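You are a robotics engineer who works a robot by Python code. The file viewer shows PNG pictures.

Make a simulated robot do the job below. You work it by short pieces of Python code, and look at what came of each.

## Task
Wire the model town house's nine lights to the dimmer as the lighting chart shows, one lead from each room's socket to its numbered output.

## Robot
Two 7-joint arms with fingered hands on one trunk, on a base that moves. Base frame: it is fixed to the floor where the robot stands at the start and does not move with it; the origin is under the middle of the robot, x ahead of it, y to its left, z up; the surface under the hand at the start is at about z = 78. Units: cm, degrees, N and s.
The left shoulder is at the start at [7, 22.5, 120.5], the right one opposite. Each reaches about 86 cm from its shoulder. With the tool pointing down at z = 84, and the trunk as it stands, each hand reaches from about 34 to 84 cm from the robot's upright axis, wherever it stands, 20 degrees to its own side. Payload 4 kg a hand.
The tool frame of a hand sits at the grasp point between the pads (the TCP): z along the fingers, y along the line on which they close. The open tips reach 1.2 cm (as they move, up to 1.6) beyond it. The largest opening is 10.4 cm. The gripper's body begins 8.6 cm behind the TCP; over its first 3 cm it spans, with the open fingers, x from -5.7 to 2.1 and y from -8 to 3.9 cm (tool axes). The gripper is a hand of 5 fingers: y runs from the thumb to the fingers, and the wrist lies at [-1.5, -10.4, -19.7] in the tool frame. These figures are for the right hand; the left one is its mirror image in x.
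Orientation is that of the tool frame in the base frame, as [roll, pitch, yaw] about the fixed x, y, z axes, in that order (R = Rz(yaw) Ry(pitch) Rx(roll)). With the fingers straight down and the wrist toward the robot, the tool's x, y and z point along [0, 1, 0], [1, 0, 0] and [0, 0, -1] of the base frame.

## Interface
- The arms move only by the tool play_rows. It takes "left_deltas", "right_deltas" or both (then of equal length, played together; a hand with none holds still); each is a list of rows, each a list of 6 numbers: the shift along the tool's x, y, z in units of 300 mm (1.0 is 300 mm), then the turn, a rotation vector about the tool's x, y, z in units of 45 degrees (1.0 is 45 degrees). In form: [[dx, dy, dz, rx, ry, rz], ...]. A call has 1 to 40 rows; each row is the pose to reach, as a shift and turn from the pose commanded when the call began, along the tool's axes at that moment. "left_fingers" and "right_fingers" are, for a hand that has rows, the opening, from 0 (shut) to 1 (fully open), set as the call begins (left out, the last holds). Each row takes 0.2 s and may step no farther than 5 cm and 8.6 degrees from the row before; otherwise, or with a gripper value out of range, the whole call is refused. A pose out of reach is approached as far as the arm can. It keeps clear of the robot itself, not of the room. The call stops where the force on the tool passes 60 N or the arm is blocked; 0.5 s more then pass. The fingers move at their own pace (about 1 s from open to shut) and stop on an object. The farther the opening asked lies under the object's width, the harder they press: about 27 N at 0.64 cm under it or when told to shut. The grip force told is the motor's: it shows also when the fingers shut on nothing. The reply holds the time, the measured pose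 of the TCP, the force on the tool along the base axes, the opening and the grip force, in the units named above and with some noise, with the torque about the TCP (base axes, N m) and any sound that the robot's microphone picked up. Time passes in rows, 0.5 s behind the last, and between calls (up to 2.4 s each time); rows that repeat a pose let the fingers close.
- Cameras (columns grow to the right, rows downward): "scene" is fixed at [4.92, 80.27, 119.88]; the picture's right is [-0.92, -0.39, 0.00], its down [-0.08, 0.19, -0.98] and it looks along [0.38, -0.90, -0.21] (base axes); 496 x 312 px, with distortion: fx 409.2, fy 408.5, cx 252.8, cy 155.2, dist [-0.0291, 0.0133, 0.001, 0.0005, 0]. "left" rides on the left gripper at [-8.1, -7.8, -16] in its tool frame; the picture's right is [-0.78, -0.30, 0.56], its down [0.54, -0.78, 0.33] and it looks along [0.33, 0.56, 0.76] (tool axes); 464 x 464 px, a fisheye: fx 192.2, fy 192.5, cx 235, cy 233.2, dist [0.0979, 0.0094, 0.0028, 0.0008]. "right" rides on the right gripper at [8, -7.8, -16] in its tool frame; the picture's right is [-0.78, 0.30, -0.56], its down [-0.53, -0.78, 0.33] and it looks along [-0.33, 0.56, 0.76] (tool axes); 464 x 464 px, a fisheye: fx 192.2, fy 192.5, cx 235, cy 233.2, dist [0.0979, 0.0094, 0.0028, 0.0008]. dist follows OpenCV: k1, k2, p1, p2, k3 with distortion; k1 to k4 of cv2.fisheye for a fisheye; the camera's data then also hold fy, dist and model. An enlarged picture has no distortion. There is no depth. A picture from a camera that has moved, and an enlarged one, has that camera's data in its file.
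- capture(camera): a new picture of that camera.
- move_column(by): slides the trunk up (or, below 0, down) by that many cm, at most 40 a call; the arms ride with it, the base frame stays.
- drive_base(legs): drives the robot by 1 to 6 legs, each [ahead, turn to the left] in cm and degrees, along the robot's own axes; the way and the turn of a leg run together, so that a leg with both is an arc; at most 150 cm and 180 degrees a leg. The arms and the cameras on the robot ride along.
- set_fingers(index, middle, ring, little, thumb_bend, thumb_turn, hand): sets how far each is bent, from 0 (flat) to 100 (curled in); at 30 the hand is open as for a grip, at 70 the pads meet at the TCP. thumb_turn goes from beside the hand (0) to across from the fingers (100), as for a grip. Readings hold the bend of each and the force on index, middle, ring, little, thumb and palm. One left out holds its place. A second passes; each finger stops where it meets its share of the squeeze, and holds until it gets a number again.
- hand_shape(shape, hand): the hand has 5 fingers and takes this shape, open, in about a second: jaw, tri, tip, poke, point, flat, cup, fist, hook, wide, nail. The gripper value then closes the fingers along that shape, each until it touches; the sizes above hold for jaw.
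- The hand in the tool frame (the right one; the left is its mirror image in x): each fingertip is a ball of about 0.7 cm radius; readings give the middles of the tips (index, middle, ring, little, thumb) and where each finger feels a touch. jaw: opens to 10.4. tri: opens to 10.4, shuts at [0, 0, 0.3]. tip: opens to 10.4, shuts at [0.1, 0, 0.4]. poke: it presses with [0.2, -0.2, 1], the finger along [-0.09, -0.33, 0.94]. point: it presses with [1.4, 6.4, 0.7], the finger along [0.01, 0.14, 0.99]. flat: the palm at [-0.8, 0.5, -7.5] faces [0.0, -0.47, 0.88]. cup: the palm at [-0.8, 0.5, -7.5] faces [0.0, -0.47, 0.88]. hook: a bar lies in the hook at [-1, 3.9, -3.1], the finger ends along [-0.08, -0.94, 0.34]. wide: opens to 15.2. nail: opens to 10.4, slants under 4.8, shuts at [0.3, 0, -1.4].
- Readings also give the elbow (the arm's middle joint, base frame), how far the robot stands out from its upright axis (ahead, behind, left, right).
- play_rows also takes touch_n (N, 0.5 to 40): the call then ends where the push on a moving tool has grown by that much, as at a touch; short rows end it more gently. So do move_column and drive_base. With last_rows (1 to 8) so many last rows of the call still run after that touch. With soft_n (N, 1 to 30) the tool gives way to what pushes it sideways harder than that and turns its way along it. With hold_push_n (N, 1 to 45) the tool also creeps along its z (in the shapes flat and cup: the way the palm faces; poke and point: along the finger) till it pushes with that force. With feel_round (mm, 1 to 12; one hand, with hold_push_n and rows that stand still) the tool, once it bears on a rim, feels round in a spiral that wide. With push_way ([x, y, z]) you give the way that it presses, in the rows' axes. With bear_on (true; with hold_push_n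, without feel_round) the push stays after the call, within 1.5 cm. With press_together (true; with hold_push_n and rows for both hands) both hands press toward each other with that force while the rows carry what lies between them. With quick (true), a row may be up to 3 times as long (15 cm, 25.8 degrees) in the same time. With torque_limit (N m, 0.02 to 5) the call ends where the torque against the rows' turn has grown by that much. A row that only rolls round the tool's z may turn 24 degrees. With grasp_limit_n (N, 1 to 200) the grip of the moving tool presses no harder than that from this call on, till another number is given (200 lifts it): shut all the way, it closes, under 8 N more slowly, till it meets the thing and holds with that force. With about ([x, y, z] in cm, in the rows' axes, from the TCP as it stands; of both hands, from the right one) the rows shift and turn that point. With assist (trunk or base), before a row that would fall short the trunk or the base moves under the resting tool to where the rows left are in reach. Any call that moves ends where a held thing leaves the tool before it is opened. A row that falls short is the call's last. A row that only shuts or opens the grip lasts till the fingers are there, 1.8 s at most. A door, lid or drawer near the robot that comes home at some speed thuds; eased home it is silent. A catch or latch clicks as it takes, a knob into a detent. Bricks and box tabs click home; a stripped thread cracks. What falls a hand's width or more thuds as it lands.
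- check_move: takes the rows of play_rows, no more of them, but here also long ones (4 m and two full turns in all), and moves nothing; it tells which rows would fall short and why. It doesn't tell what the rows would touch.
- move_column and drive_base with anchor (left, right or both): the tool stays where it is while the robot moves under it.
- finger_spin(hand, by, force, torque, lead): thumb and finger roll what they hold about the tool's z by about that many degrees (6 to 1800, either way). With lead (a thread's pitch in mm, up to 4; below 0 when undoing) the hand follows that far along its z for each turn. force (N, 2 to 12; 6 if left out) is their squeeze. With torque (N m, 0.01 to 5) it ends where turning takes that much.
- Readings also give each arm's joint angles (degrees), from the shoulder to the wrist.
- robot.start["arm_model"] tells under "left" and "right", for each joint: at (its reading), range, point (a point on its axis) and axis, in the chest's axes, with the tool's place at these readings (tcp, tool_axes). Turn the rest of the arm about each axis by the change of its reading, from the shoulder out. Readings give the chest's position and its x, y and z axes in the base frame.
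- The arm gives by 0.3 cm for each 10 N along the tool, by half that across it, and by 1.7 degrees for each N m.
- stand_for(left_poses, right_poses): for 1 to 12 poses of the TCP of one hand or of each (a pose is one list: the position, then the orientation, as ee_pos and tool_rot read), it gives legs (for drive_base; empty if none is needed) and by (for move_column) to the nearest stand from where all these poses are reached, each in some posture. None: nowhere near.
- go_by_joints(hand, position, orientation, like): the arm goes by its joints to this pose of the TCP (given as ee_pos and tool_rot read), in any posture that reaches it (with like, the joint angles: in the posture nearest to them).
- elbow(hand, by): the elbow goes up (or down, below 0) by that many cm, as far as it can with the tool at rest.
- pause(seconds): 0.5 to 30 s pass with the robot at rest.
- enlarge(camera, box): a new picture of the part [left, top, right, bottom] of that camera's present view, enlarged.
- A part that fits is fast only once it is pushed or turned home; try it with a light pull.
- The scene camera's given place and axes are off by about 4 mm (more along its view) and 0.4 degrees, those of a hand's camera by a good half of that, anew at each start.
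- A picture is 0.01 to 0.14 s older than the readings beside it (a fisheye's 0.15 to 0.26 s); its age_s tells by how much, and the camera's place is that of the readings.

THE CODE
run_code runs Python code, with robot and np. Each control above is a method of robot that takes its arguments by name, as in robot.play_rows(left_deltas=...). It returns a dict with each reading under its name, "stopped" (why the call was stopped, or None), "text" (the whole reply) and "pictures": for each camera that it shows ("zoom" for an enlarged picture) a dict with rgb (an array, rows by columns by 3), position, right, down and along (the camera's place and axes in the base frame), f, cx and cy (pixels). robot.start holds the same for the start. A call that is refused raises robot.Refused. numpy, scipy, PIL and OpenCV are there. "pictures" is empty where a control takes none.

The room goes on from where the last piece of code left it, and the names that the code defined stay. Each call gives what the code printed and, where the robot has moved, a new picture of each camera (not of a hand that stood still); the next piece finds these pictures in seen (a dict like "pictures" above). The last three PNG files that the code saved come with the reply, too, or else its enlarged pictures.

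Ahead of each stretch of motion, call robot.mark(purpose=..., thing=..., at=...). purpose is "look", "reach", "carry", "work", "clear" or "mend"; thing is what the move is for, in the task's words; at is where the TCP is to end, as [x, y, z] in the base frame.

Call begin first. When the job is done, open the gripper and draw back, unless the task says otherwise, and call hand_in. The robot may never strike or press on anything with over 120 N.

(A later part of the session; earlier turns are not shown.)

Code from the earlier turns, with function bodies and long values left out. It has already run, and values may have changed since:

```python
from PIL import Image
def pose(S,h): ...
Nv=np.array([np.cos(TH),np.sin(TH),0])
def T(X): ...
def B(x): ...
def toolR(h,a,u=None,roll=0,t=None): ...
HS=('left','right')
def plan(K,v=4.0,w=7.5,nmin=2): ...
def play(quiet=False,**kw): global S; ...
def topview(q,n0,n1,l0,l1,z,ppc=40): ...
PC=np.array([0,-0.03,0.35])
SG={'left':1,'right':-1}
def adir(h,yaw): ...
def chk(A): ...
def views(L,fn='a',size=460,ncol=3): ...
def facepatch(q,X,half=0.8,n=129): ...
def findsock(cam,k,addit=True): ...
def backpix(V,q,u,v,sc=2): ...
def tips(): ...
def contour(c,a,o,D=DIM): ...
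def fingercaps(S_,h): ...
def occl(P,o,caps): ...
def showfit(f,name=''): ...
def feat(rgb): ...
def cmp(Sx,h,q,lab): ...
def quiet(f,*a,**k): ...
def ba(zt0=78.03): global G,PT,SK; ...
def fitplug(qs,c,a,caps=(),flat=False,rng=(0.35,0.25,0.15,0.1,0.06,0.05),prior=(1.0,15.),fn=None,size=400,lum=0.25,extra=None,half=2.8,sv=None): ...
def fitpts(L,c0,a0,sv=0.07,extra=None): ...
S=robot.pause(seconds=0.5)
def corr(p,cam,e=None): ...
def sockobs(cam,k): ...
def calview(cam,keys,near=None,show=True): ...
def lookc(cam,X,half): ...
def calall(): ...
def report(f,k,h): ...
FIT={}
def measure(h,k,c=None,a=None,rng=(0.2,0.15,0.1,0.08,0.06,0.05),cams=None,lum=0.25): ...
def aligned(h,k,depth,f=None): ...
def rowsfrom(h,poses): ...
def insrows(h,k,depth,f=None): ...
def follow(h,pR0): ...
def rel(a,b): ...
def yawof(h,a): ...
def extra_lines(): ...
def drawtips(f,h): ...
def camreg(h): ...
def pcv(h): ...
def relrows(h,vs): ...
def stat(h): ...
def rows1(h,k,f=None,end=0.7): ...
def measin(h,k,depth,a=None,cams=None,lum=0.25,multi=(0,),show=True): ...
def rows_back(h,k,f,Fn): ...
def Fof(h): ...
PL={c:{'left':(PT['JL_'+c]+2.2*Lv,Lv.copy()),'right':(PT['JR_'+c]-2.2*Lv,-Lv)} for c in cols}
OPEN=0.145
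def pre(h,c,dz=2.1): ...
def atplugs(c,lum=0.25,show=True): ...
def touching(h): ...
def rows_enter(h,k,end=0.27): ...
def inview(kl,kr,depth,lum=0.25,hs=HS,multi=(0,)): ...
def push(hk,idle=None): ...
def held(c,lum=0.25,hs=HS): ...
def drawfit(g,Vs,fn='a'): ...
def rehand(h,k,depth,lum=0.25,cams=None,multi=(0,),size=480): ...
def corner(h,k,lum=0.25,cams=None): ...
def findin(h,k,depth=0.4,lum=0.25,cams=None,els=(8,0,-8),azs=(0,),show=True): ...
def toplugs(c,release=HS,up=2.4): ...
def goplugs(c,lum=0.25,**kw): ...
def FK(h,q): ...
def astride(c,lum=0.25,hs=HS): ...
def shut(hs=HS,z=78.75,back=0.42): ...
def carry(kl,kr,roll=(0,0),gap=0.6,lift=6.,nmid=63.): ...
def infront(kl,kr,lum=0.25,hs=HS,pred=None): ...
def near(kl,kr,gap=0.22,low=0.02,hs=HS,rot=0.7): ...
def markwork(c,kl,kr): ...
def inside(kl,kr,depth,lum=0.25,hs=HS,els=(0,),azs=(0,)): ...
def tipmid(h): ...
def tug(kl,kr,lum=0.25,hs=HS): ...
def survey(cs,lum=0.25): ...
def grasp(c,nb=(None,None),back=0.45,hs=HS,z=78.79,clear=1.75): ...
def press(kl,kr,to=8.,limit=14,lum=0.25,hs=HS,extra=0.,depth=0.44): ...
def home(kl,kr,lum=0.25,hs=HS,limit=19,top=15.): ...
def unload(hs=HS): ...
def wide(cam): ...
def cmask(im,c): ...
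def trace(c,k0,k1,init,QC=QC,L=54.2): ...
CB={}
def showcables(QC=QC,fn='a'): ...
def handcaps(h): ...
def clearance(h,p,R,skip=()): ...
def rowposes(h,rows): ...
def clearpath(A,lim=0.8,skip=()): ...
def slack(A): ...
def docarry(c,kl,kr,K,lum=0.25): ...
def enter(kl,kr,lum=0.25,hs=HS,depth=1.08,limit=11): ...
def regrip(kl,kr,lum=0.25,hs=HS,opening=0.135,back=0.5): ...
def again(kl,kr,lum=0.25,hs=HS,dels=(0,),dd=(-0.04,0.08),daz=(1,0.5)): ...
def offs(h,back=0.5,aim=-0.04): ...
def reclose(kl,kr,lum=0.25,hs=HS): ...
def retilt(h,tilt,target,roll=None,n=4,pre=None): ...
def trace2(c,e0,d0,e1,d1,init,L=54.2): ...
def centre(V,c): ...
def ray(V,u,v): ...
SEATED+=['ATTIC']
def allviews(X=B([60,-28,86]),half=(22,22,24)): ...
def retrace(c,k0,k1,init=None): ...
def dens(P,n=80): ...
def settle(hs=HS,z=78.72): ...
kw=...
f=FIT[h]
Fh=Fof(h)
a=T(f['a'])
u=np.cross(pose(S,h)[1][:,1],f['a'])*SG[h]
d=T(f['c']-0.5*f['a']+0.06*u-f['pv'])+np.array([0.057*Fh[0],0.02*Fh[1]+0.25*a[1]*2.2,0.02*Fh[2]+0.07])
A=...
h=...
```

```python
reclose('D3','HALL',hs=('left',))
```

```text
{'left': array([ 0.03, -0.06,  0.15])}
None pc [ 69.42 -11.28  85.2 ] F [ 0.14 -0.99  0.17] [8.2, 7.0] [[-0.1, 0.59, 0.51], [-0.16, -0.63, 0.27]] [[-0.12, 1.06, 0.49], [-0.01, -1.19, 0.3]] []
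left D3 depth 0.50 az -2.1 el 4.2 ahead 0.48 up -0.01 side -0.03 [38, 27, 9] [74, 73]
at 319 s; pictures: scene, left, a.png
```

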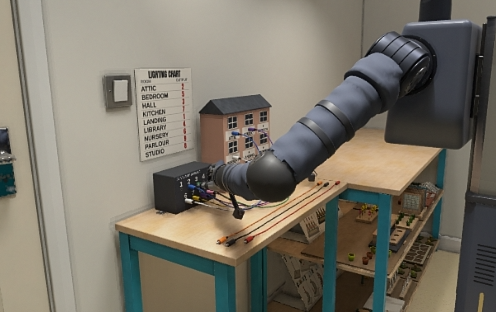

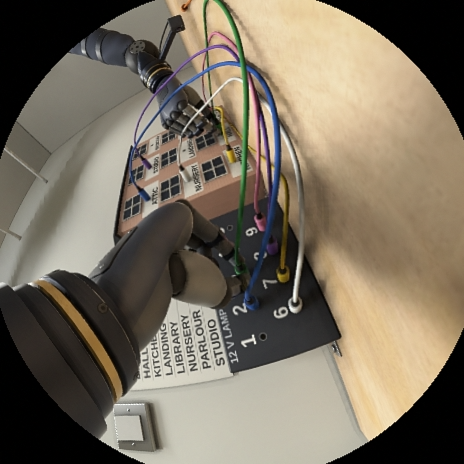

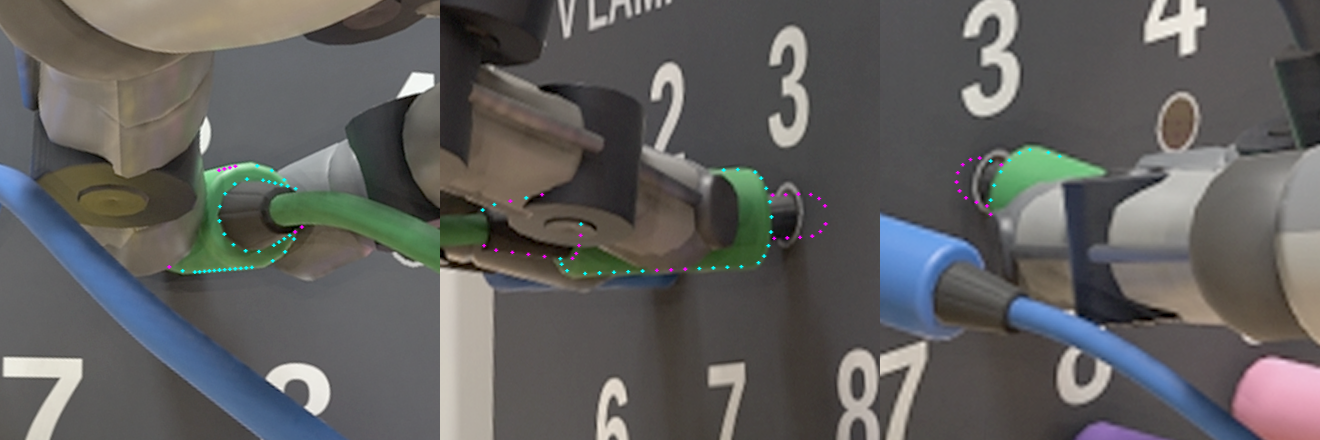

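```python
play(quiet=True,left_deltas=relrows('left',[[0.1,-0.02,0.06],[0.28,-0.03,0.12],[0.5,-0.02,0.14],[0.72,0,0.14],[0.72,0,0.14]]),grasp_limit_n=13)
stat('left');inside('D3','HALL',(0.5,0.95),hs=('left',),els=(2,))
```

```text
None pc [ 69.65 -11.38  85.06] F [-10.    -2.07  -0.3 ] [15.7, 13.7] [[-0.08, 0.66, 0.52], [-0.08, -0.59, 0.35]] [[-0.1, 1.04, 0.4], [-0.02, -1.04, 0.23]] []
left D3 depth 0.51 az -2.9 el 4.2 ahead 0.33 up -0.03 side -0.04 [32, 25, 9] [66, 35]
at 320 s; pictures: scene, a.png
```

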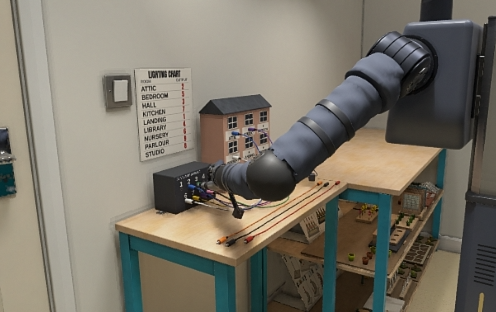

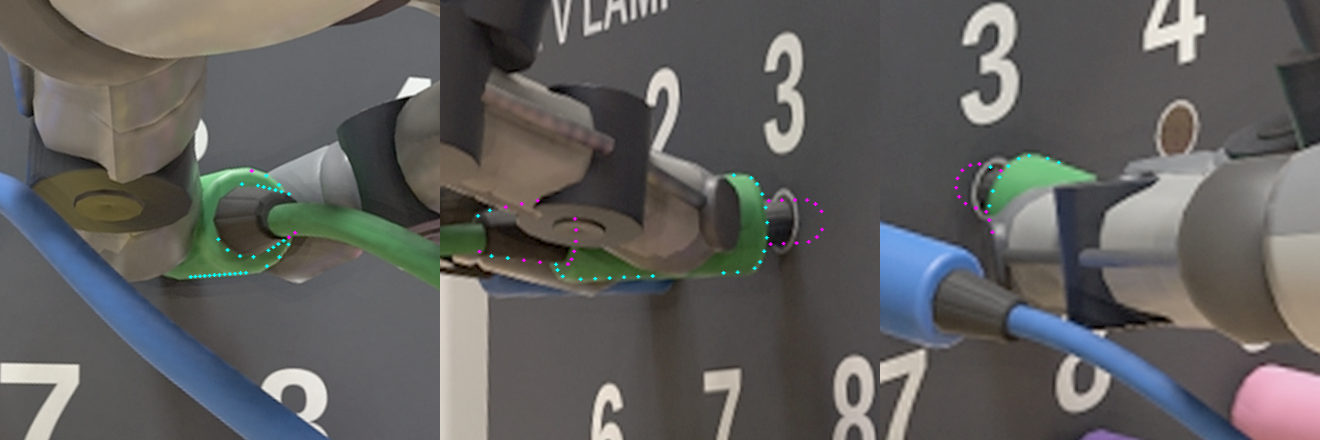

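```python
play(quiet=True,left_deltas=relrows('left',[[0.1,-0.04,0.05],[0.26,-0.06,0.09],[0.45,-0.06,0.11],[0.45,-0.06,0.11]]),grasp_limit_n=15)
stat('left');inside('D3','HALL',(0.5,0.95),hs=('left',),els=(2,))
```

```text
None pc [ 69.86 -11.41  85.22] F [-14.07  -0.72   0.4 ] [18.1, 16.8] [[-0.36, 0.51, 0.38], [-0.07, -0.61, 0.29]] [[-0.4, 0.82, 0.39], [-0.04, -1.14, 0.14]] []
left D3 depth 0.61 az -1.2 el 4.4 ahead 0.16 up -0.15 side -0.08 [38, 22, 6] [66, 42]
at 321 s; pictures: scene, a.png
```

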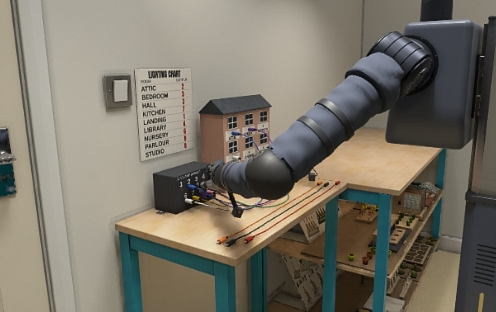

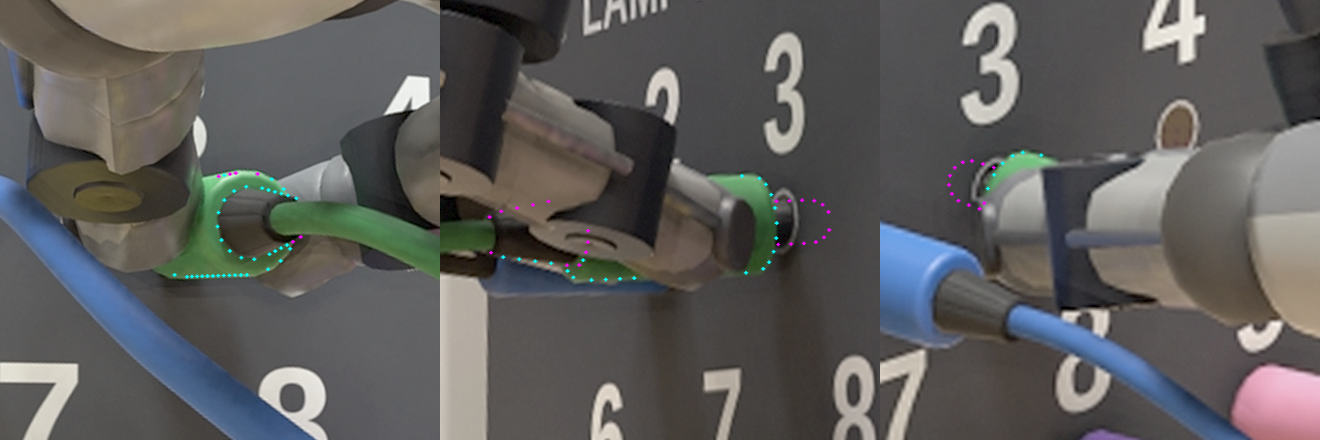

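```python
play(quiet=True,left_deltas=relrows('left',[[0.03,0,0.08],[0.1,0,0.15],[0.22,0,0.18],[0.22,0,0.18]]),grasp_limit_n=15)
stat('left');inside('D3','HALL',(0.62,0.95),hs=('left',),els=(2,))
```

```text
None pc [ 70.3  -11.47  85.58] F [-10.74  -1.89  -0.8 ] [17.5, 16.4] [[-0.38, 0.48, 0.39], [-0.23, -0.6, 0.29]] [[-0.4, 0.82, 0.39], [-0.07, -1.09, 0.31]] ['heard: snap']
left D3 depth 0.78 az -0.2 el 0.0 ahead 0.01 up -0.23 side -0.12 [44, 26, 0] [70, 66]
at 322 s; pictures: scene, left, a.png
```

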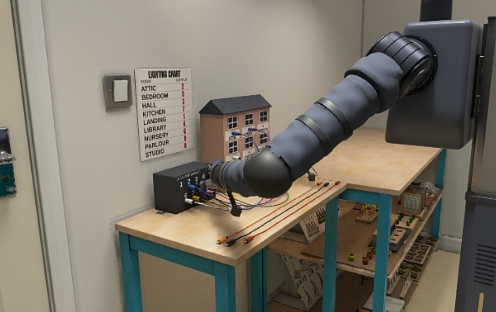

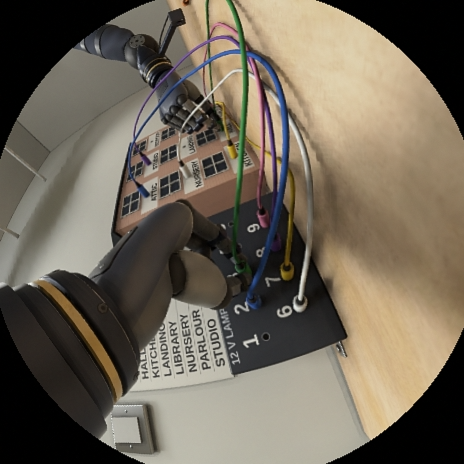

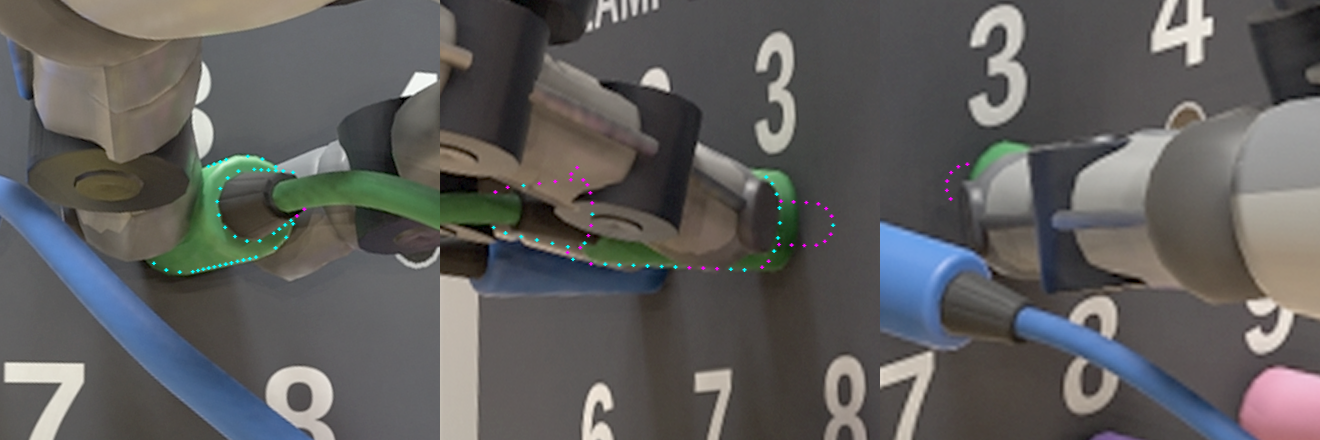

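```python
SEATED+=['D3','HALL']
print({c:np.round(np.array(v)[::max(1,len(v)//10)],1).tolist() for c,v in CB.items()})
print({c:{h:(T(PL[c][h][0]).round(2).tolist(),round(yawof(h,PL[c][h][1]),1)) for h in HS} for c in ('orange','black','red')})
```

```text
{'white': [[68.0, -6.3, 81.2], [63.0, -8.3, 80.3], [59.7, -12.8, 78.9], [59.5, -18.0, 78.3], [59.1, -23.1, 78.4], [58.6, -28.3, 78.6], [58.8, -33.4, 78.8], [60.7, -37.8, 81.8], [63.1, -38.5, 86.2], [65.0, -33.7, 89.1]], 'purple': [[68.0, -13.1, 81.2], [62.7, -12.9, 80.2], [58.1, -15.8, 79.3], [55.4, -20.4, 78.5], [54.4, -25.8, 78.3], [54.8, -31.0, 79.8], [56.2, -35.0, 83.3], [57.9, -37.9, 87.6], [60.2, -40.0, 92.1], [63.6, -41.0, 96.3]], 'pink': [[68.0, -16.5, 81.2], [62.7, -15.9, 80.5], [57.6, -16.7, 79.0], [54.8, -21.2, 78.2], [53.4, -26.4, 78.3], [53.6, -31.8, 78.4], [55.1, -37.0, 78.2], [56.8, -42.1, 78.8], [59.0, -46.8, 80.2], [63.4, -49.9, 81.1]], 'blue': [[68.0, -8.0, 85.2], [63.5, -9.1, 82.8], [59.6, -11.4, 80.1], [56.0, -15.1, 78.7], [54.7, -20.1, 78.4], [55.7, -25.2, 79.5], [56.9, -29.2, 82.6], [58.4, -31.1, 87.3], [60.5, -31.5, 92.1], [63.9, -31.1, 96.2]]}
{'orange': {'left': ([48.37, 6.59, 78.61], np.float64(0.0)), 'right': ([48.35, -52.03, 78.61], np.float64(-0.0))}, 'black': {'left': ([45.69, 6.51, 78.61], np.float64(0.0)), 'right': ([45.65, -51.96, 78.61], np.float64(-0.0))}, 'red': {'left': ([42.96, 2.78, 78.61], np.float64(0.0)), 'right': ([42.98, -55.72, 78.61], np.float64(-0.0))}}
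at 322 s; pictures: none, as the robot has not moved
```

```python
allviews(B([57,-28,84]));showcables()
q=lookc('scene',B([50,-22,79]),34)
Image.fromarray(topview(q,38,73,-62,14,78.25,16)).save('b.png')
```

```text
at 322 s; pictures: a.png, b.png
```

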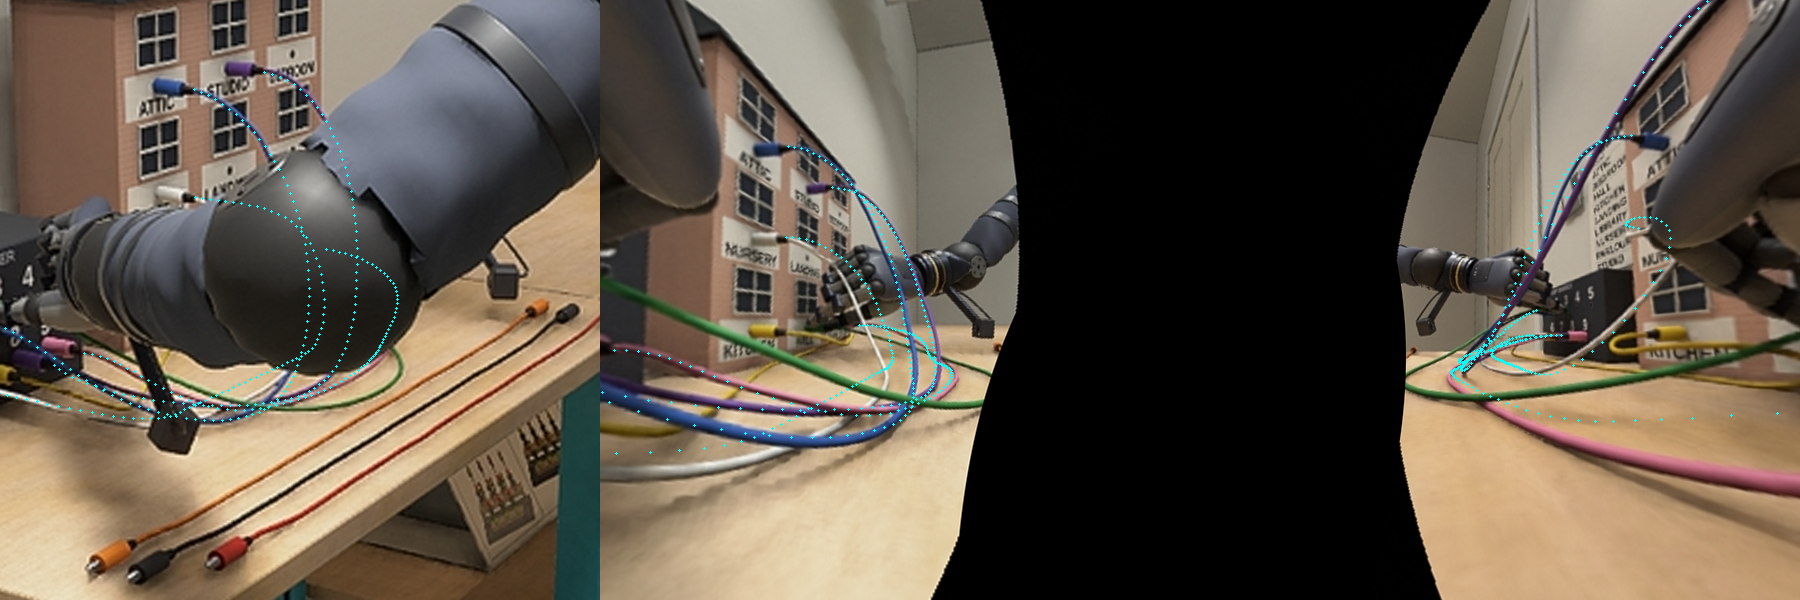

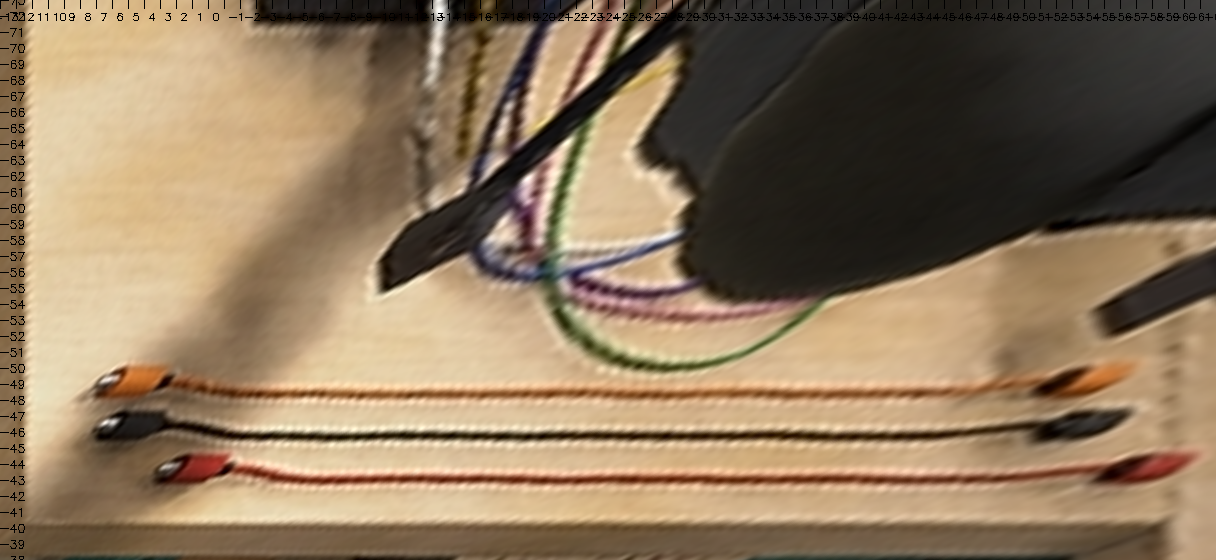

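```python
CB['green']=dens([[68,-11.4,85.2],[63,-12.5,83.5],[58,-15.5,81],[53.5,-20,79],[50.3,-26,78.3],[51,-32,78.3],[54.5,-37,78.8],[60,-40,80.2],[64,-40.8,81],[68,-40.9,81.4]])
TILT=59.
K=toplugs('orange')
for h in HS:
    for k in K[h]:print(h,k[0],T(k[1]+k[2]@PC).round(1))
A=plan(K,v=4.0,w=8.3);chk(A);clearpath(A,0.8,skip=('D3','HALL'))
print(S['left_joint angles'],S['right_joint angles'])
```

```text
left 0.1 [ 69.8 -11.5  85.6]
left 0.27 [ 67.1 -11.5  88. ]
left 0.62 [55.6 -0.9 86.2]
left 1 [48.4  6.1 80.9]
right 0.1 [ 69.4 -41.2  81.9]
right 0.27 [ 66.6 -41.2  84.2]
right 0.62 [ 55.4 -47.4  85.5]
right 1 [ 48.4 -51.6  80.9]
21 rows; every row is in reach
left {'blue': (0.5, 'part', 4, 'row', 1), 'D2': (0.1, 'part', 4, 'row', 1)}
right {'white': (-1.0, 'part', 2, 'row', 2), 'purple': (-1.5, 'part', 11, 'row', 6)}
[36.0, 45.4, -61.2, 90.0, -25.5, -3.2, 5.0] [70.9, 37.4, -116.4, 74.8, -106.3, -26.7, 129.9]
at 322 s; pictures: scene
```

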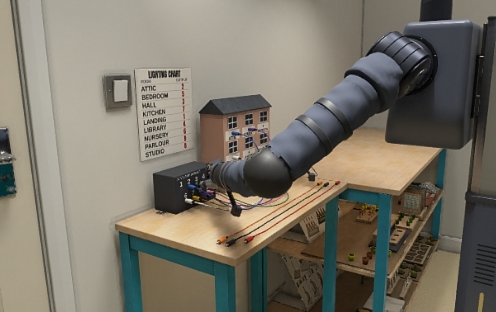

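```python
def rekey(K,h,i,x,t=None):
    t0,p,R=K[h][i];K[h][i]=(t0 if t is None else t,B(x)-R@PC,R)
best=[]
for x1 in ([67.8,-42.0,83.3],[67.6,-42.6,83.2],[68.0,-42.6,83.3],[67.8,-43.2,83.4]):
  for x2 in ([58,-49.5,85],[59,-50.5,85],[60,-50.5,85.2]):
    K=toplugs('orange');rekey(K,'right',1,x1);rekey(K,'right',2,x2);A=plan(K,v=4.0,w=8.3);print(x1,x2,len(A['right_deltas']),end=' ');clearpath({'right_deltas':A['right_deltas']},0.8,skip=('D3','HALL'))
```

```text
[67.8, -42.0, 83.3] [58, -49.5, 85] 21 right {'white': (-1.0, 'part', 2, 'row', 2), 'purple': (-0.5, 'part', 8, 'row', 8)}
[67.8, -42.0, 83.3] [59, -50.5, 85] 21 right {'white': (-1.0, 'part', 2, 'row', 2), 'purple': (-0.2, 'part', 8, 'row', 8)}
[67.8, -42.0, 83.3] [60, -50.5, 85.2] 21 right {'white': (-1.0, 'part', 2, 'row', 2), 'purple': (-0.2, 'part', 8, 'row', 8)}
[67.6, -42.6, 83.2] [58, -49.5, 85] 21 right {'white': (-1.0, 'part', 2, 'row', 2), 'purple': (0.2, 'part', 8, 'row', 8), 'green': (0.6, 'part', 0, 'row', 4)}
[67.6, -42.6, 83.2] [59, -50.5, 85] 21 right {'white': (-1.0, 'part', 2, 'row', 2), 'purple': (0.4, 'part', 8, 'row', 7), 'green': (0.6, 'part', 0, 'row', 4)}
[67.6, -42.6, 83.2] [60, -50.5, 85.2] 21 right {'white': (-1.0, 'part', 2, 'row', 2), 'purple': (0.4, 'part', 8, 'row', 7), 'green': (0.6, 'part', 0, 'row', 4)}
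[68.0, -42.6, 83.3] [58, -49.5, 85] 21 right {'white': (-1.0, 'part', 2, 'row', 2), 'purple': (0.1, 'part', 8, 'row', 8)}
[68.0, -42.6, 83.3] [59, -50.5, 85] 21 right {'white': (-1.0, 'part', 2, 'row', 2), 'purple': (0.4, 'part', 8, 'row', 8)}
[68.0, -42.6, 83.3] [60, -50.5, 85.2] 21 right {'white': (-1.0, 'part', 2, 'row', 2), 'purple': (0.5, 'part', 8, 'row', 8)}
[67.8, -43.2, 83.4] [58, -49.5, 85] 21 right {'white': (-1.0, 'part', 2, 'row', 2), 'purple': (0.7, 'part', 8, 'row', 8), 'green': (0.7, 'part', 0, 'row', 3)}
[67.8, -43.2, 83.4] [59, -50.5, 85] 21 right {'white': (-1.0, 'part', 2, 'row', 2), 'green': (0.7, 'part', 0, 'row', 3)}
[67.8, -43.2, 83.4] [60, -50.5, 85.2] 21 right {'white': (-1.0, 'part', 2, 'row', 2), 'green': (0.7, 'part', 0, 'row', 3)}
at 322 s; pictures: none, as the robot has not moved
```

```python
K=toplugs('orange');rekey(K,'right',0,[69.3,-41.3,82.1]);rekey(K,'right',1,[67.6,-43.1,83.6]);rekey(K,'right',2,[59,-50.5,85]);A=plan(K,v=4.0,w=8.3);chk(A)
for h,k in zip(HS,('D3','HALL')):
  for j,(p,R) in enumerate(rowposes(h,A[h+'_deltas'])[:9]):
    c=clearance(h,p,R);print(h,j+1,T(p+R@PC).round(1),{n:round(float(v[0]),2) for n,v in c.items() if v[0]<0.8})
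```

```text
21 rows; every row is in reach
left 1 [ 70.2 -11.5  85.6] {'blue': 0.47, 'D2': 0.13, 'D3': -0.13}
left 2 [ 69.9 -11.5  85.6] {'blue': 0.51, 'D2': 0.24, 'D3': -0.11}
left 3 [ 69.4 -11.5  86. ] {'D2': 0.64, 'D3': 0.03}
left 4 [ 68.7 -11.5  86.8] {'D3': 0.55}
left 5 [ 67.8 -11.5  87.6] {}
left 6 [ 66.7 -11.4  88.1] {}
left 7 [ 65.4 -10.8  88.2] {}
left 8 [63.8 -9.5 88.2] {}
left 9 [62.1 -7.8 88. ] {}
right 1 [ 69.7 -41.2  81.9] {'white': -0.81, 'HALL': -0.11}
right 2 [ 69.3 -41.3  82.1] {'white': -0.81, 'HALL': -0.02}
right 3 [ 69.  -41.5  82.4] {'white': -0.75, 'green': 0.78, 'HALL': 0.09}
right 4 [ 68.6 -42.   82.9] {'white': -0.47, 'HALL': 0.42}
right 5 [ 68.  -42.7  83.4] {'white': -0.06}
right 6 [ 67.3 -43.3  83.7] {'white': 0.26, 'purple': 0.72}
right 7 [ 66.4 -44.2  84. ] {'white': 0.69, 'purple': 0.62}
right 8 [ 65.3 -45.3  84.2] {}
right 9 [ 64.1 -46.5  84.4] {}
at 322 s; pictures: scene
```

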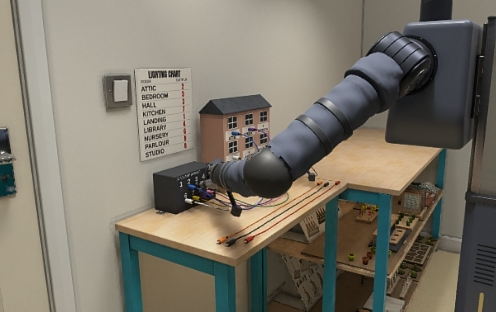

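```python
rekey(K,'left',0,[69.45,-11.47,85.62]);rekey(K,'left',1,[66.6,-11.5,88.]);e=T(K['left'][-1][1]+K['left'][-1][2]@PC);rekey(K,'left',3,e+[-0.35,0,0])
A=plan(K,v=4.0,w=8.3)
if chk(A):
    robot.mark(purpose='reach',thing='orange lead: both plugs',at=K['right'][-1][1].tolist())
    play(quiet=True,**A,left_fingers=OPEN,right_fingers=OPEN)
    for h in HS:stat(h);print(S[h+'_joint angles'])
    atplugs('orange')
```

```text
21 rows; every row is in reach
None pc [48.54  6.32 80.87] F [ 0.92 -0.05  0.8 ] [0.0, 0.1] [] [[-0.04, 1.49, 0.44], [-0.15, -1.41, 0.15]] []
[10.6, 36.3, -48.5, 113.7, -34.1, -103.3, 24.1]
None pc [ 48.29 -51.67  80.85] F [-0.28 -0.76 -1.5 ] [0.0, 0.1] [] [[0.06, 1.47, 0.35], [0.04, -1.57, 0.24]] []
[71.5, 23.7, -122.5, 107.0, 21.1, -114.6, 74.9]
left c [48.42  6.63 78.61] az 91.0 el 0.3 sd [0.03 0.04 0.01 0.33 0.21] [57, 56] 0.33
   sh [-0.02  0.02 -0.03 -0.06] moved [0.05 0.04 0.  ] vc 0.025
right c [ 48.56 -52.29  78.61] az -91.6 el 0.3 sd [0.04 0.12 0.01 0.4  0.22] [62, 0] 0.33
   sh [ 0.   -0.02  0.    0.  ] moved [ 0.2  -0.26  0.  ] vc 0.025
at 327 s; pictures: scene, right, left, a.png
```

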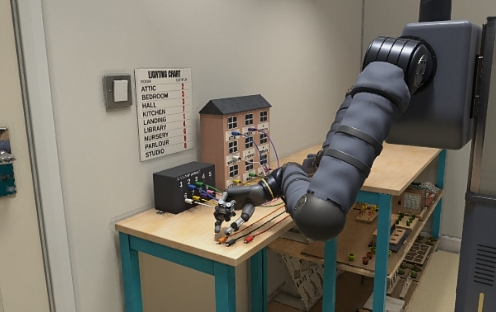

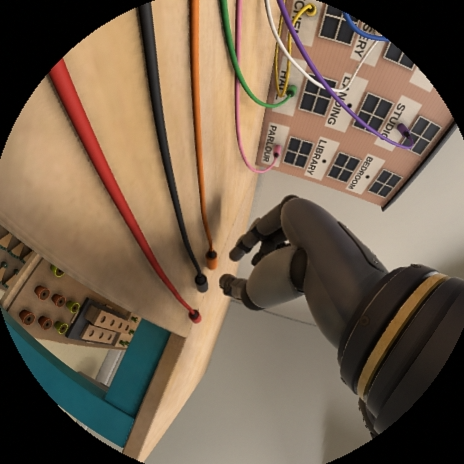

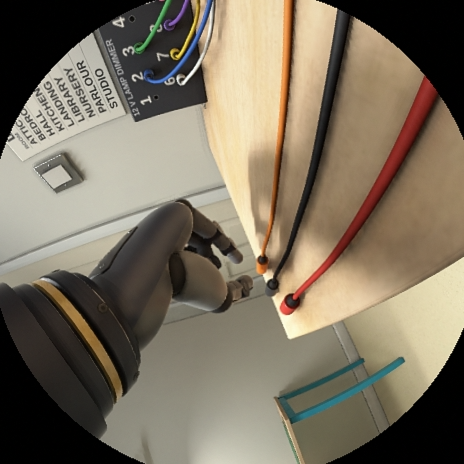

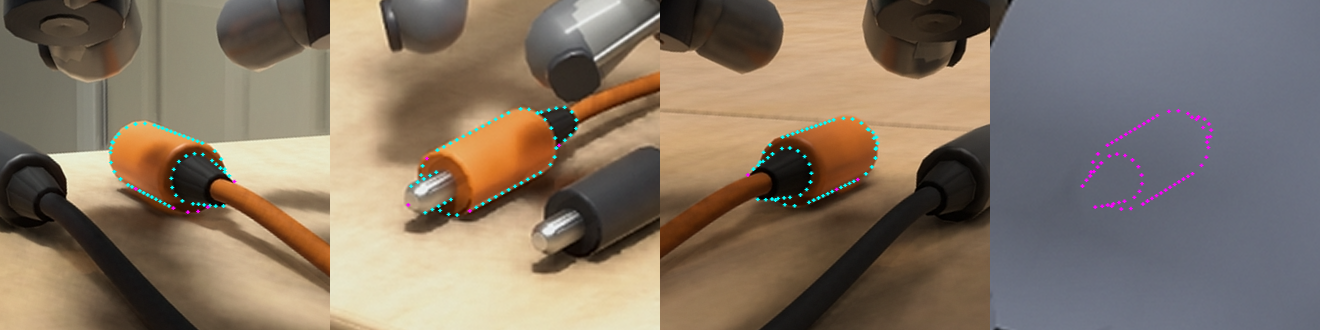

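```python
X,a=PL['orange']['right'];PL['orange']['right']=(X+B([-0.1,0.13,0]),a)
def dry(fn,*a,**k):
    """run a helper with play replaced by a check"""
    global play,stat
    P_,S_=play,stat;out=[]
    def fake(quiet=True,**kw):A={x:v for x,v in kw.items() if x.endswith('deltas')};out.append(A);chk(A)
    play,stat=fake,(lambda h:None)
    try:fn(*a,**k)
    finally:play,stat=P_,S_
    return out[-1] if out else None
A=dry(grasp,'orange',('black','black'),z=78.76,clear=1.85)
for h in HS:
    p,R=rowposes(h,A[h+'_deltas'])[-1];print(h,T(p+R@PC).round(2),'cam',T(p+R@np.array([8*(1 if h=='right' else -1),-7.8,-16])).round(1),clearance(h,p,R)['table'])
```

```text
left D 2.73 y0 0.14 y1 0.62
right D 2.82 y0 0.09 y1 0.53
5 rows; every row is in reach
left [49.15  6.34 78.75] cam [ 41.7 -11.9  80.3] (np.float64(0.384314390940915), 17)
right [ 49.07 -51.56  78.68] cam [ 41.8 -33.2  80.2] (np.float64(0.31061697100959407), 17)
at 327 s; pictures: scene, 7921_zoom.png, 7922_zoom.png
```

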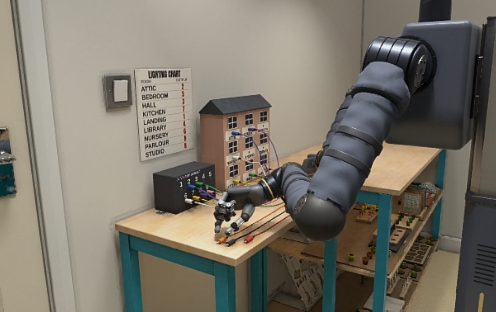

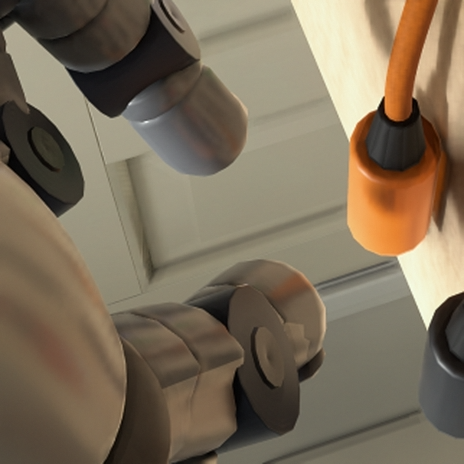

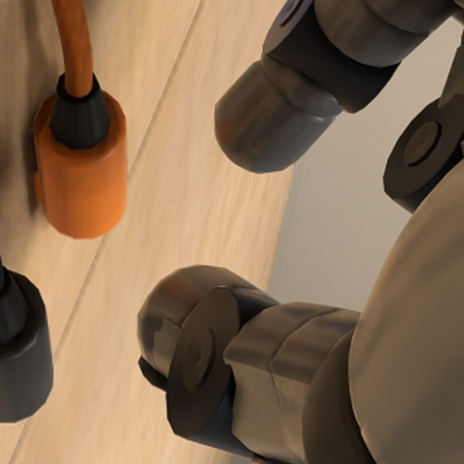

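```python
grasp('orange',('black','black'),z=78.76,clear=1.85);astride('orange');print(S['right_joint angles'])
```

```text
left D 2.73 y0 0.14 y1 0.62
right D 2.82 y0 0.09 y1 0.53
None pc [49.11  6.18 78.7 ] F [-0.2   0.58  2.  ] [0.6, 0.8] [[-0.29, 1.56, 1.21], [-0.3, -1.75, 1.23]] [[-0.04, 1.49, 0.44], [0.0, -1.51, 0.33]] []
None pc [ 49.18 -51.44  78.72] F [-0.2  -0.03  2.  ] [1.6, 0.0] [[0.31, 1.54, 1.19]] [[0.0, 1.51, 0.31], [-0.13, -1.58, 0.24]] []
left pinch z 78.74 ahead 0.47 side -0.02 yaw diff 1.3 moved [0.55 0.1  0.01] [42, 33] touch True
right pinch z 78.77 ahead 0.81 side 0.01 yaw diff 0.9 moved [ 0.69 -0.09 -0.  ] [43, 0] touch True
[68.8, 21.5, -122.0, 100.6, 20.6, -112.9, 75.2]
at 328 s; pictures: scene, right, left, a.png
```

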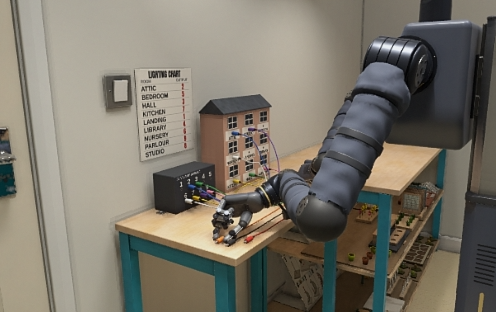

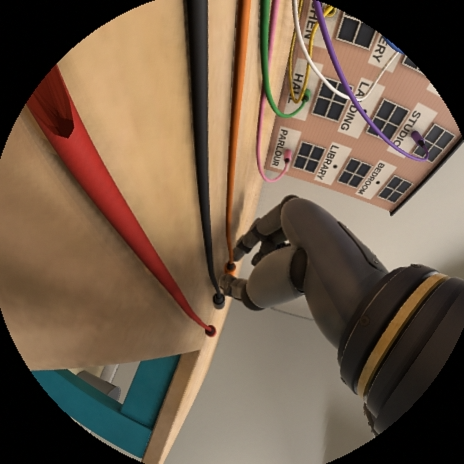

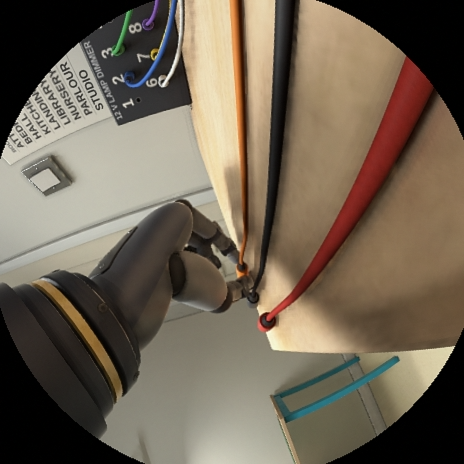

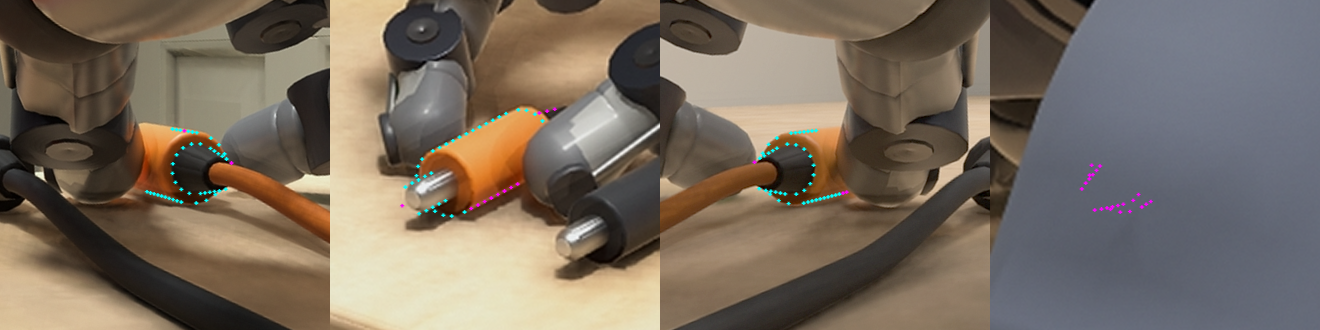

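```python
f=FIT['right'];f['c']=f['c']-0.13*f['a']
settle();shut(z=78.72,back=0.47);held('orange')
```

```text
None pc [49.11  6.14 78.71] F [ 0.84 -0.44  1.86] [5.0, 3.5] [[-0.17, 0.91, 0.72], [-0.08, -0.52, 0.43]] [[-0.09, 1.14, 0.42], [-0.04, -1.07, 0.31]] []
None pc [ 49.15 -51.58  78.71] F [0.37 0.5  2.38] [6.2, 4.8] [[0.16, 0.71, 0.67], [0.08, -0.69, 0.37]] [[0.06, 1.01, 0.42], [0.03, -1.2, 0.26]] []
left ahead 0.59 side 0.25 up -0.16 yaw diff -1.0 [33, 27]
right ahead 0.74 side 0.19 up -0.22 yaw diff 1.5 [37, 0]
at 329 s; pictures: scene, right, left, a.png
```

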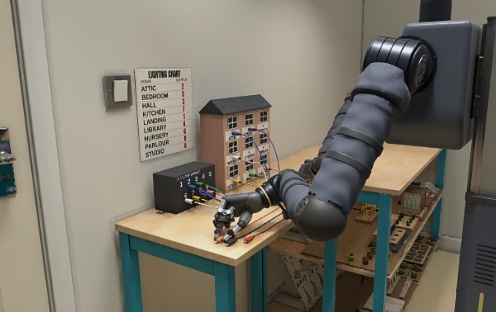

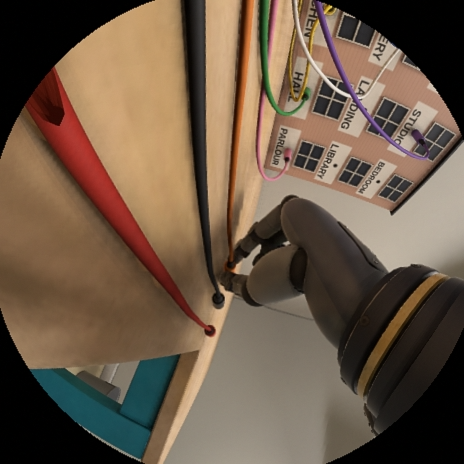

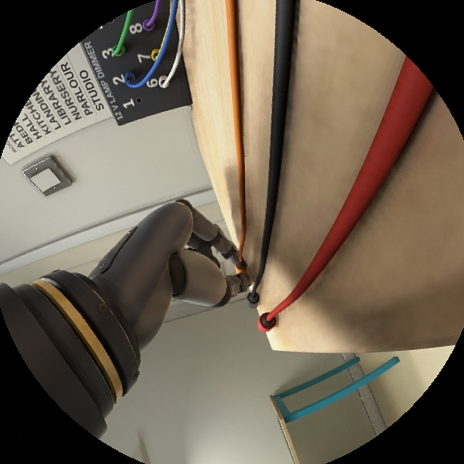

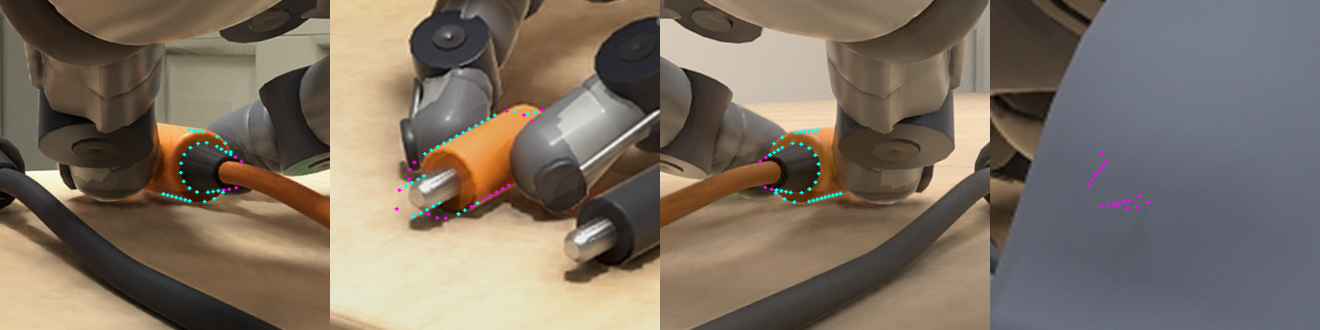

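```python
for ro in (30,40,50,55,60,70,80):
    R=toolR('right',adir('right',90),roll=ro)
    out={}
    for n in (68.3,70.2):
        c=clearance('right',B([n,-40.9,89.9])-R@PC,R)
        for k,v in c.items():
            if v[0]<1.2 and v[0]<out.get(k,(9,))[0]:out[k]=(round(float(v[0]),1),v[1])
    print(ro,out)
for ro in (0,6,12,20):
    R=toolR('left',adir('left',90),roll=ro);out={}
    for n in (68.3,70.2):
        c=clearance('left',B([n,-4.6,85.3])-R@PC,R)
        for k,v in c.items():
            if v[0]<1.2 and v[0]<out.get(k,(9,))[0]:out[k]=(round(float(v[0]),1),v[1])
    print(ro,out)
for ro in (50,60):
    K=carry('D1','LANDING',roll=(12,ro))
    for h in HS:
        for k in K[h]:print(h,k[0],T(k[1]+k[2]@PC).round(1))
    A=plan(K,v=3.8,w=8.3);chk(A);clearpath(A);slack(A)
```

```text
30 {'purple': (-1.4, 15), 'STUDIO': (-0.4, 12)}
40 {'purple': (-1.0, 15), 'STUDIO': (0.5, 12)}
50 {'purple': (-0.8, 2), 'STUDIO': (1.1, 9)}
55 {'purple': (-0.5, 2)}
60 {'purple': (-0.2, 2)}
70 {'purple': (0.5, 2)}
80 {'purple': (1.1, 2), 'table': (-1.1, 16)}
0 {'blue': (-0.1, 1), 'D2': (-0.6, 1)}
6 {'blue': (0.2, 1), 'D2': (-0.3, 1)}
12 {'blue': (0.5, 1), 'D2': (0.0, 1)}
20 {'blue': (0.8, 1), 'D2': (0.3, 1)}
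left 0.18 [49.4  5.7 81.7]
left 0.56 [58.6  0.3 84.7]
left 0.84 [66.2 -3.8 86.4]
left 1 [68.2 -4.4 85.4]
right 0.18 [ 49.4 -51.2  81.7]
right 0.56 [ 58.5 -45.9  87.4]
right 0.84 [ 65.9 -41.8  90. ]
right 1 [ 67.9 -41.2  89.8]
24 rows; every row is in reach
left {'blue': (0.7, 'part', 1, 'row', 24), 'D2': (0.7, 'part', 1, 'row', 24), 'table': (0.7, 'part', 17, 'row', 1)}
right {'purple': (-1.1, 'part', 2, 'row', 21), 'table': (0.6, 'part', 17, 'row', 1)}
span change [ 0.   0.  -0.2 -0.6 -1.3 -2.3 -3.3 -4.4]
left 0.18 [49.4  5.7 81.7]
left 0.56 [58.6  0.3 84.7]
left 0.84 [66.2 -3.8 86.4]
left 1 [68.2 -4.4 85.4]
right 0.18 [ 49.4 -51.2  81.7]
right 0.56 [ 58.5 -45.9  87.4]
right 0.84 [ 65.9 -41.8  90. ]
right 1 [ 67.9 -41.2  89.8]
25 rows; every row is in reach
left {'blue': (0.7, 'part', 1, 'row', 25), 'D2': (0.7, 'part', 1, 'row', 25), 'table': (0.7, 'part', 17, 'row', 1)}
right {'purple': (-1.1, 'part', 2, 'row', 19), 'table': (0.6, 'part', 17, 'row', 1)}
span change [ 0.   0.  -0.1 -0.5 -1.2 -2.  -3.  -4.1]
at 329 s; pictures: scene, 8003_zoom.png, 8004_zoom.png, 8005_zoom.png
```

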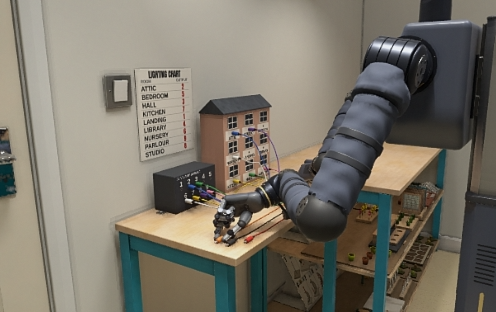

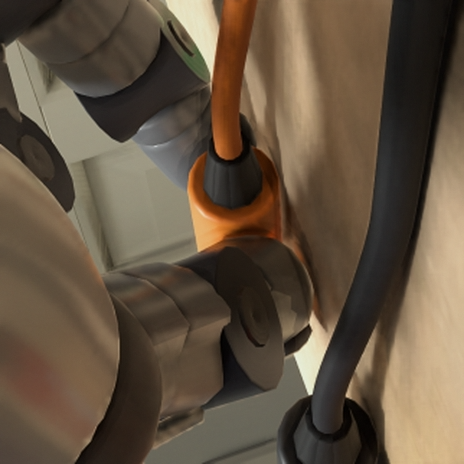

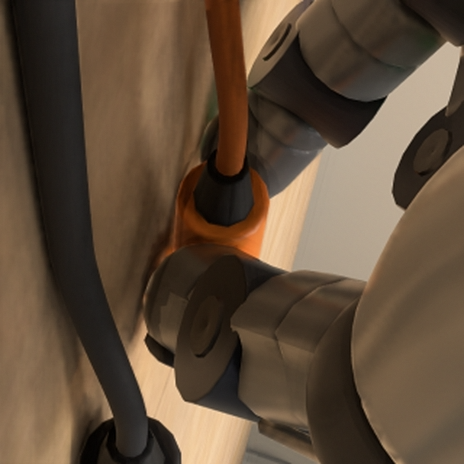

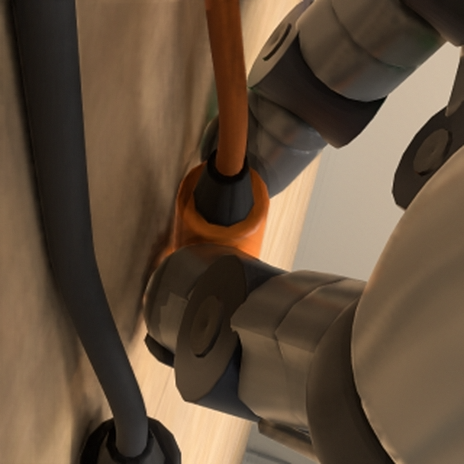

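```python
for ro,x1,x2 in ((60,[59.5,-48.3,87.2],[66.6,-43.6,89.6]),(62,[60,-48.8,87.],[66.8,-44,89.4]),(65,[60,-48.8,87.],[66.8,-44,89.4])):
    K=carry('D1','LANDING',roll=(13,ro));rekey(K,'right',1,x1);rekey(K,'right',2,x2)
    A=plan(K,v=3.8,w=8.3);chk(A);clearpath(A);slack(A)
    print([round(float(clearance('right',p,R)['purple'][0]),1) for p,R in rowposes('right',A['right_deltas'])[-10:]])
p,R=rowposes('right',A['right_deltas'])[-1];print('wrist',T(p+R@[-1.5,-10.4,-19.7]).round(1),'cam',T(p+R@[8,-7.8,-16]).round(1))
print(robot.check_move(**A)['text'])
```

```text
25 rows; every row is in reach
left {'D2': (0.7, 'part', 1, 'row', 25), 'table': (0.7, 'part', 17, 'row', 1)}
right {'purple': (-0.1, 'part', 2, 'row', 25), 'table': (0.6, 'part', 17, 'row', 1)}
span change [ 0.  -0.  -0.2 -0.5 -1.1 -1.8 -2.5 -3.2]
[2.4, 2.0, 1.6, 1.4, 1.2, 1.0, 0.6, 0.3, 0.0, -0.1]
26 rows; every row is in reach
left {'D2': (0.7, 'part', 1, 'row', 26), 'table': (0.7, 'part', 17, 'row', 1)}
right {'purple': (0.0, 'part', 2, 'row', 26), 'table': (0.5, 'part', 17, 'row', 1)}
span change [ 0.  -0.  -0.2 -0.5 -1.  -1.6 -2.2 -2.9]
[2.9, 2.5, 2.3, 2.1, 1.8, 1.5, 1.1, 0.6, 0.2, 0.0]
26 rows; every row is in reach
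left {'D2': (0.7, 'part', 1, 'row', 26), 'table': (0.7, 'part', 17, 'row', 1)}
right {'purple': (0.2, 'part', 2, 'row', 26), 'table': (0.5, 'part', 17, 'row', 1)}
span change [ 0.  -0.  -0.2 -0.5 -1.  -1.6 -2.2 -2.9]
[3.0, 2.6, 2.4, 2.2, 2.0, 1.7, 1.2, 0.7, 0.4, 0.2]
wrist [ 51.2 -55.8  85.2] cam [ 49.7 -45.6  83.3]
every row is in reach
left fingertips at the last pose, as now bent (base frame): [[66.3, -16.6, 85.6], [62.3, -13.5, 88.8], [62.7, -12.8, 90.6], [62.8, -12.4, 91.8], [66.7, -14.3, 85.2]]
right fingertips at the last pose, as now bent (base frame): [[60.4, -51.3, 90.6], [55.4, -54.4, 90.9], [55.2, -56.2, 91.4], [55.1, -57.4, 91.8], [60.2, -52.3, 88.7]]
at 329 s; pictures: scene, 8019_zoom.png, 8020_zoom.png, 8021_zoom.png
```

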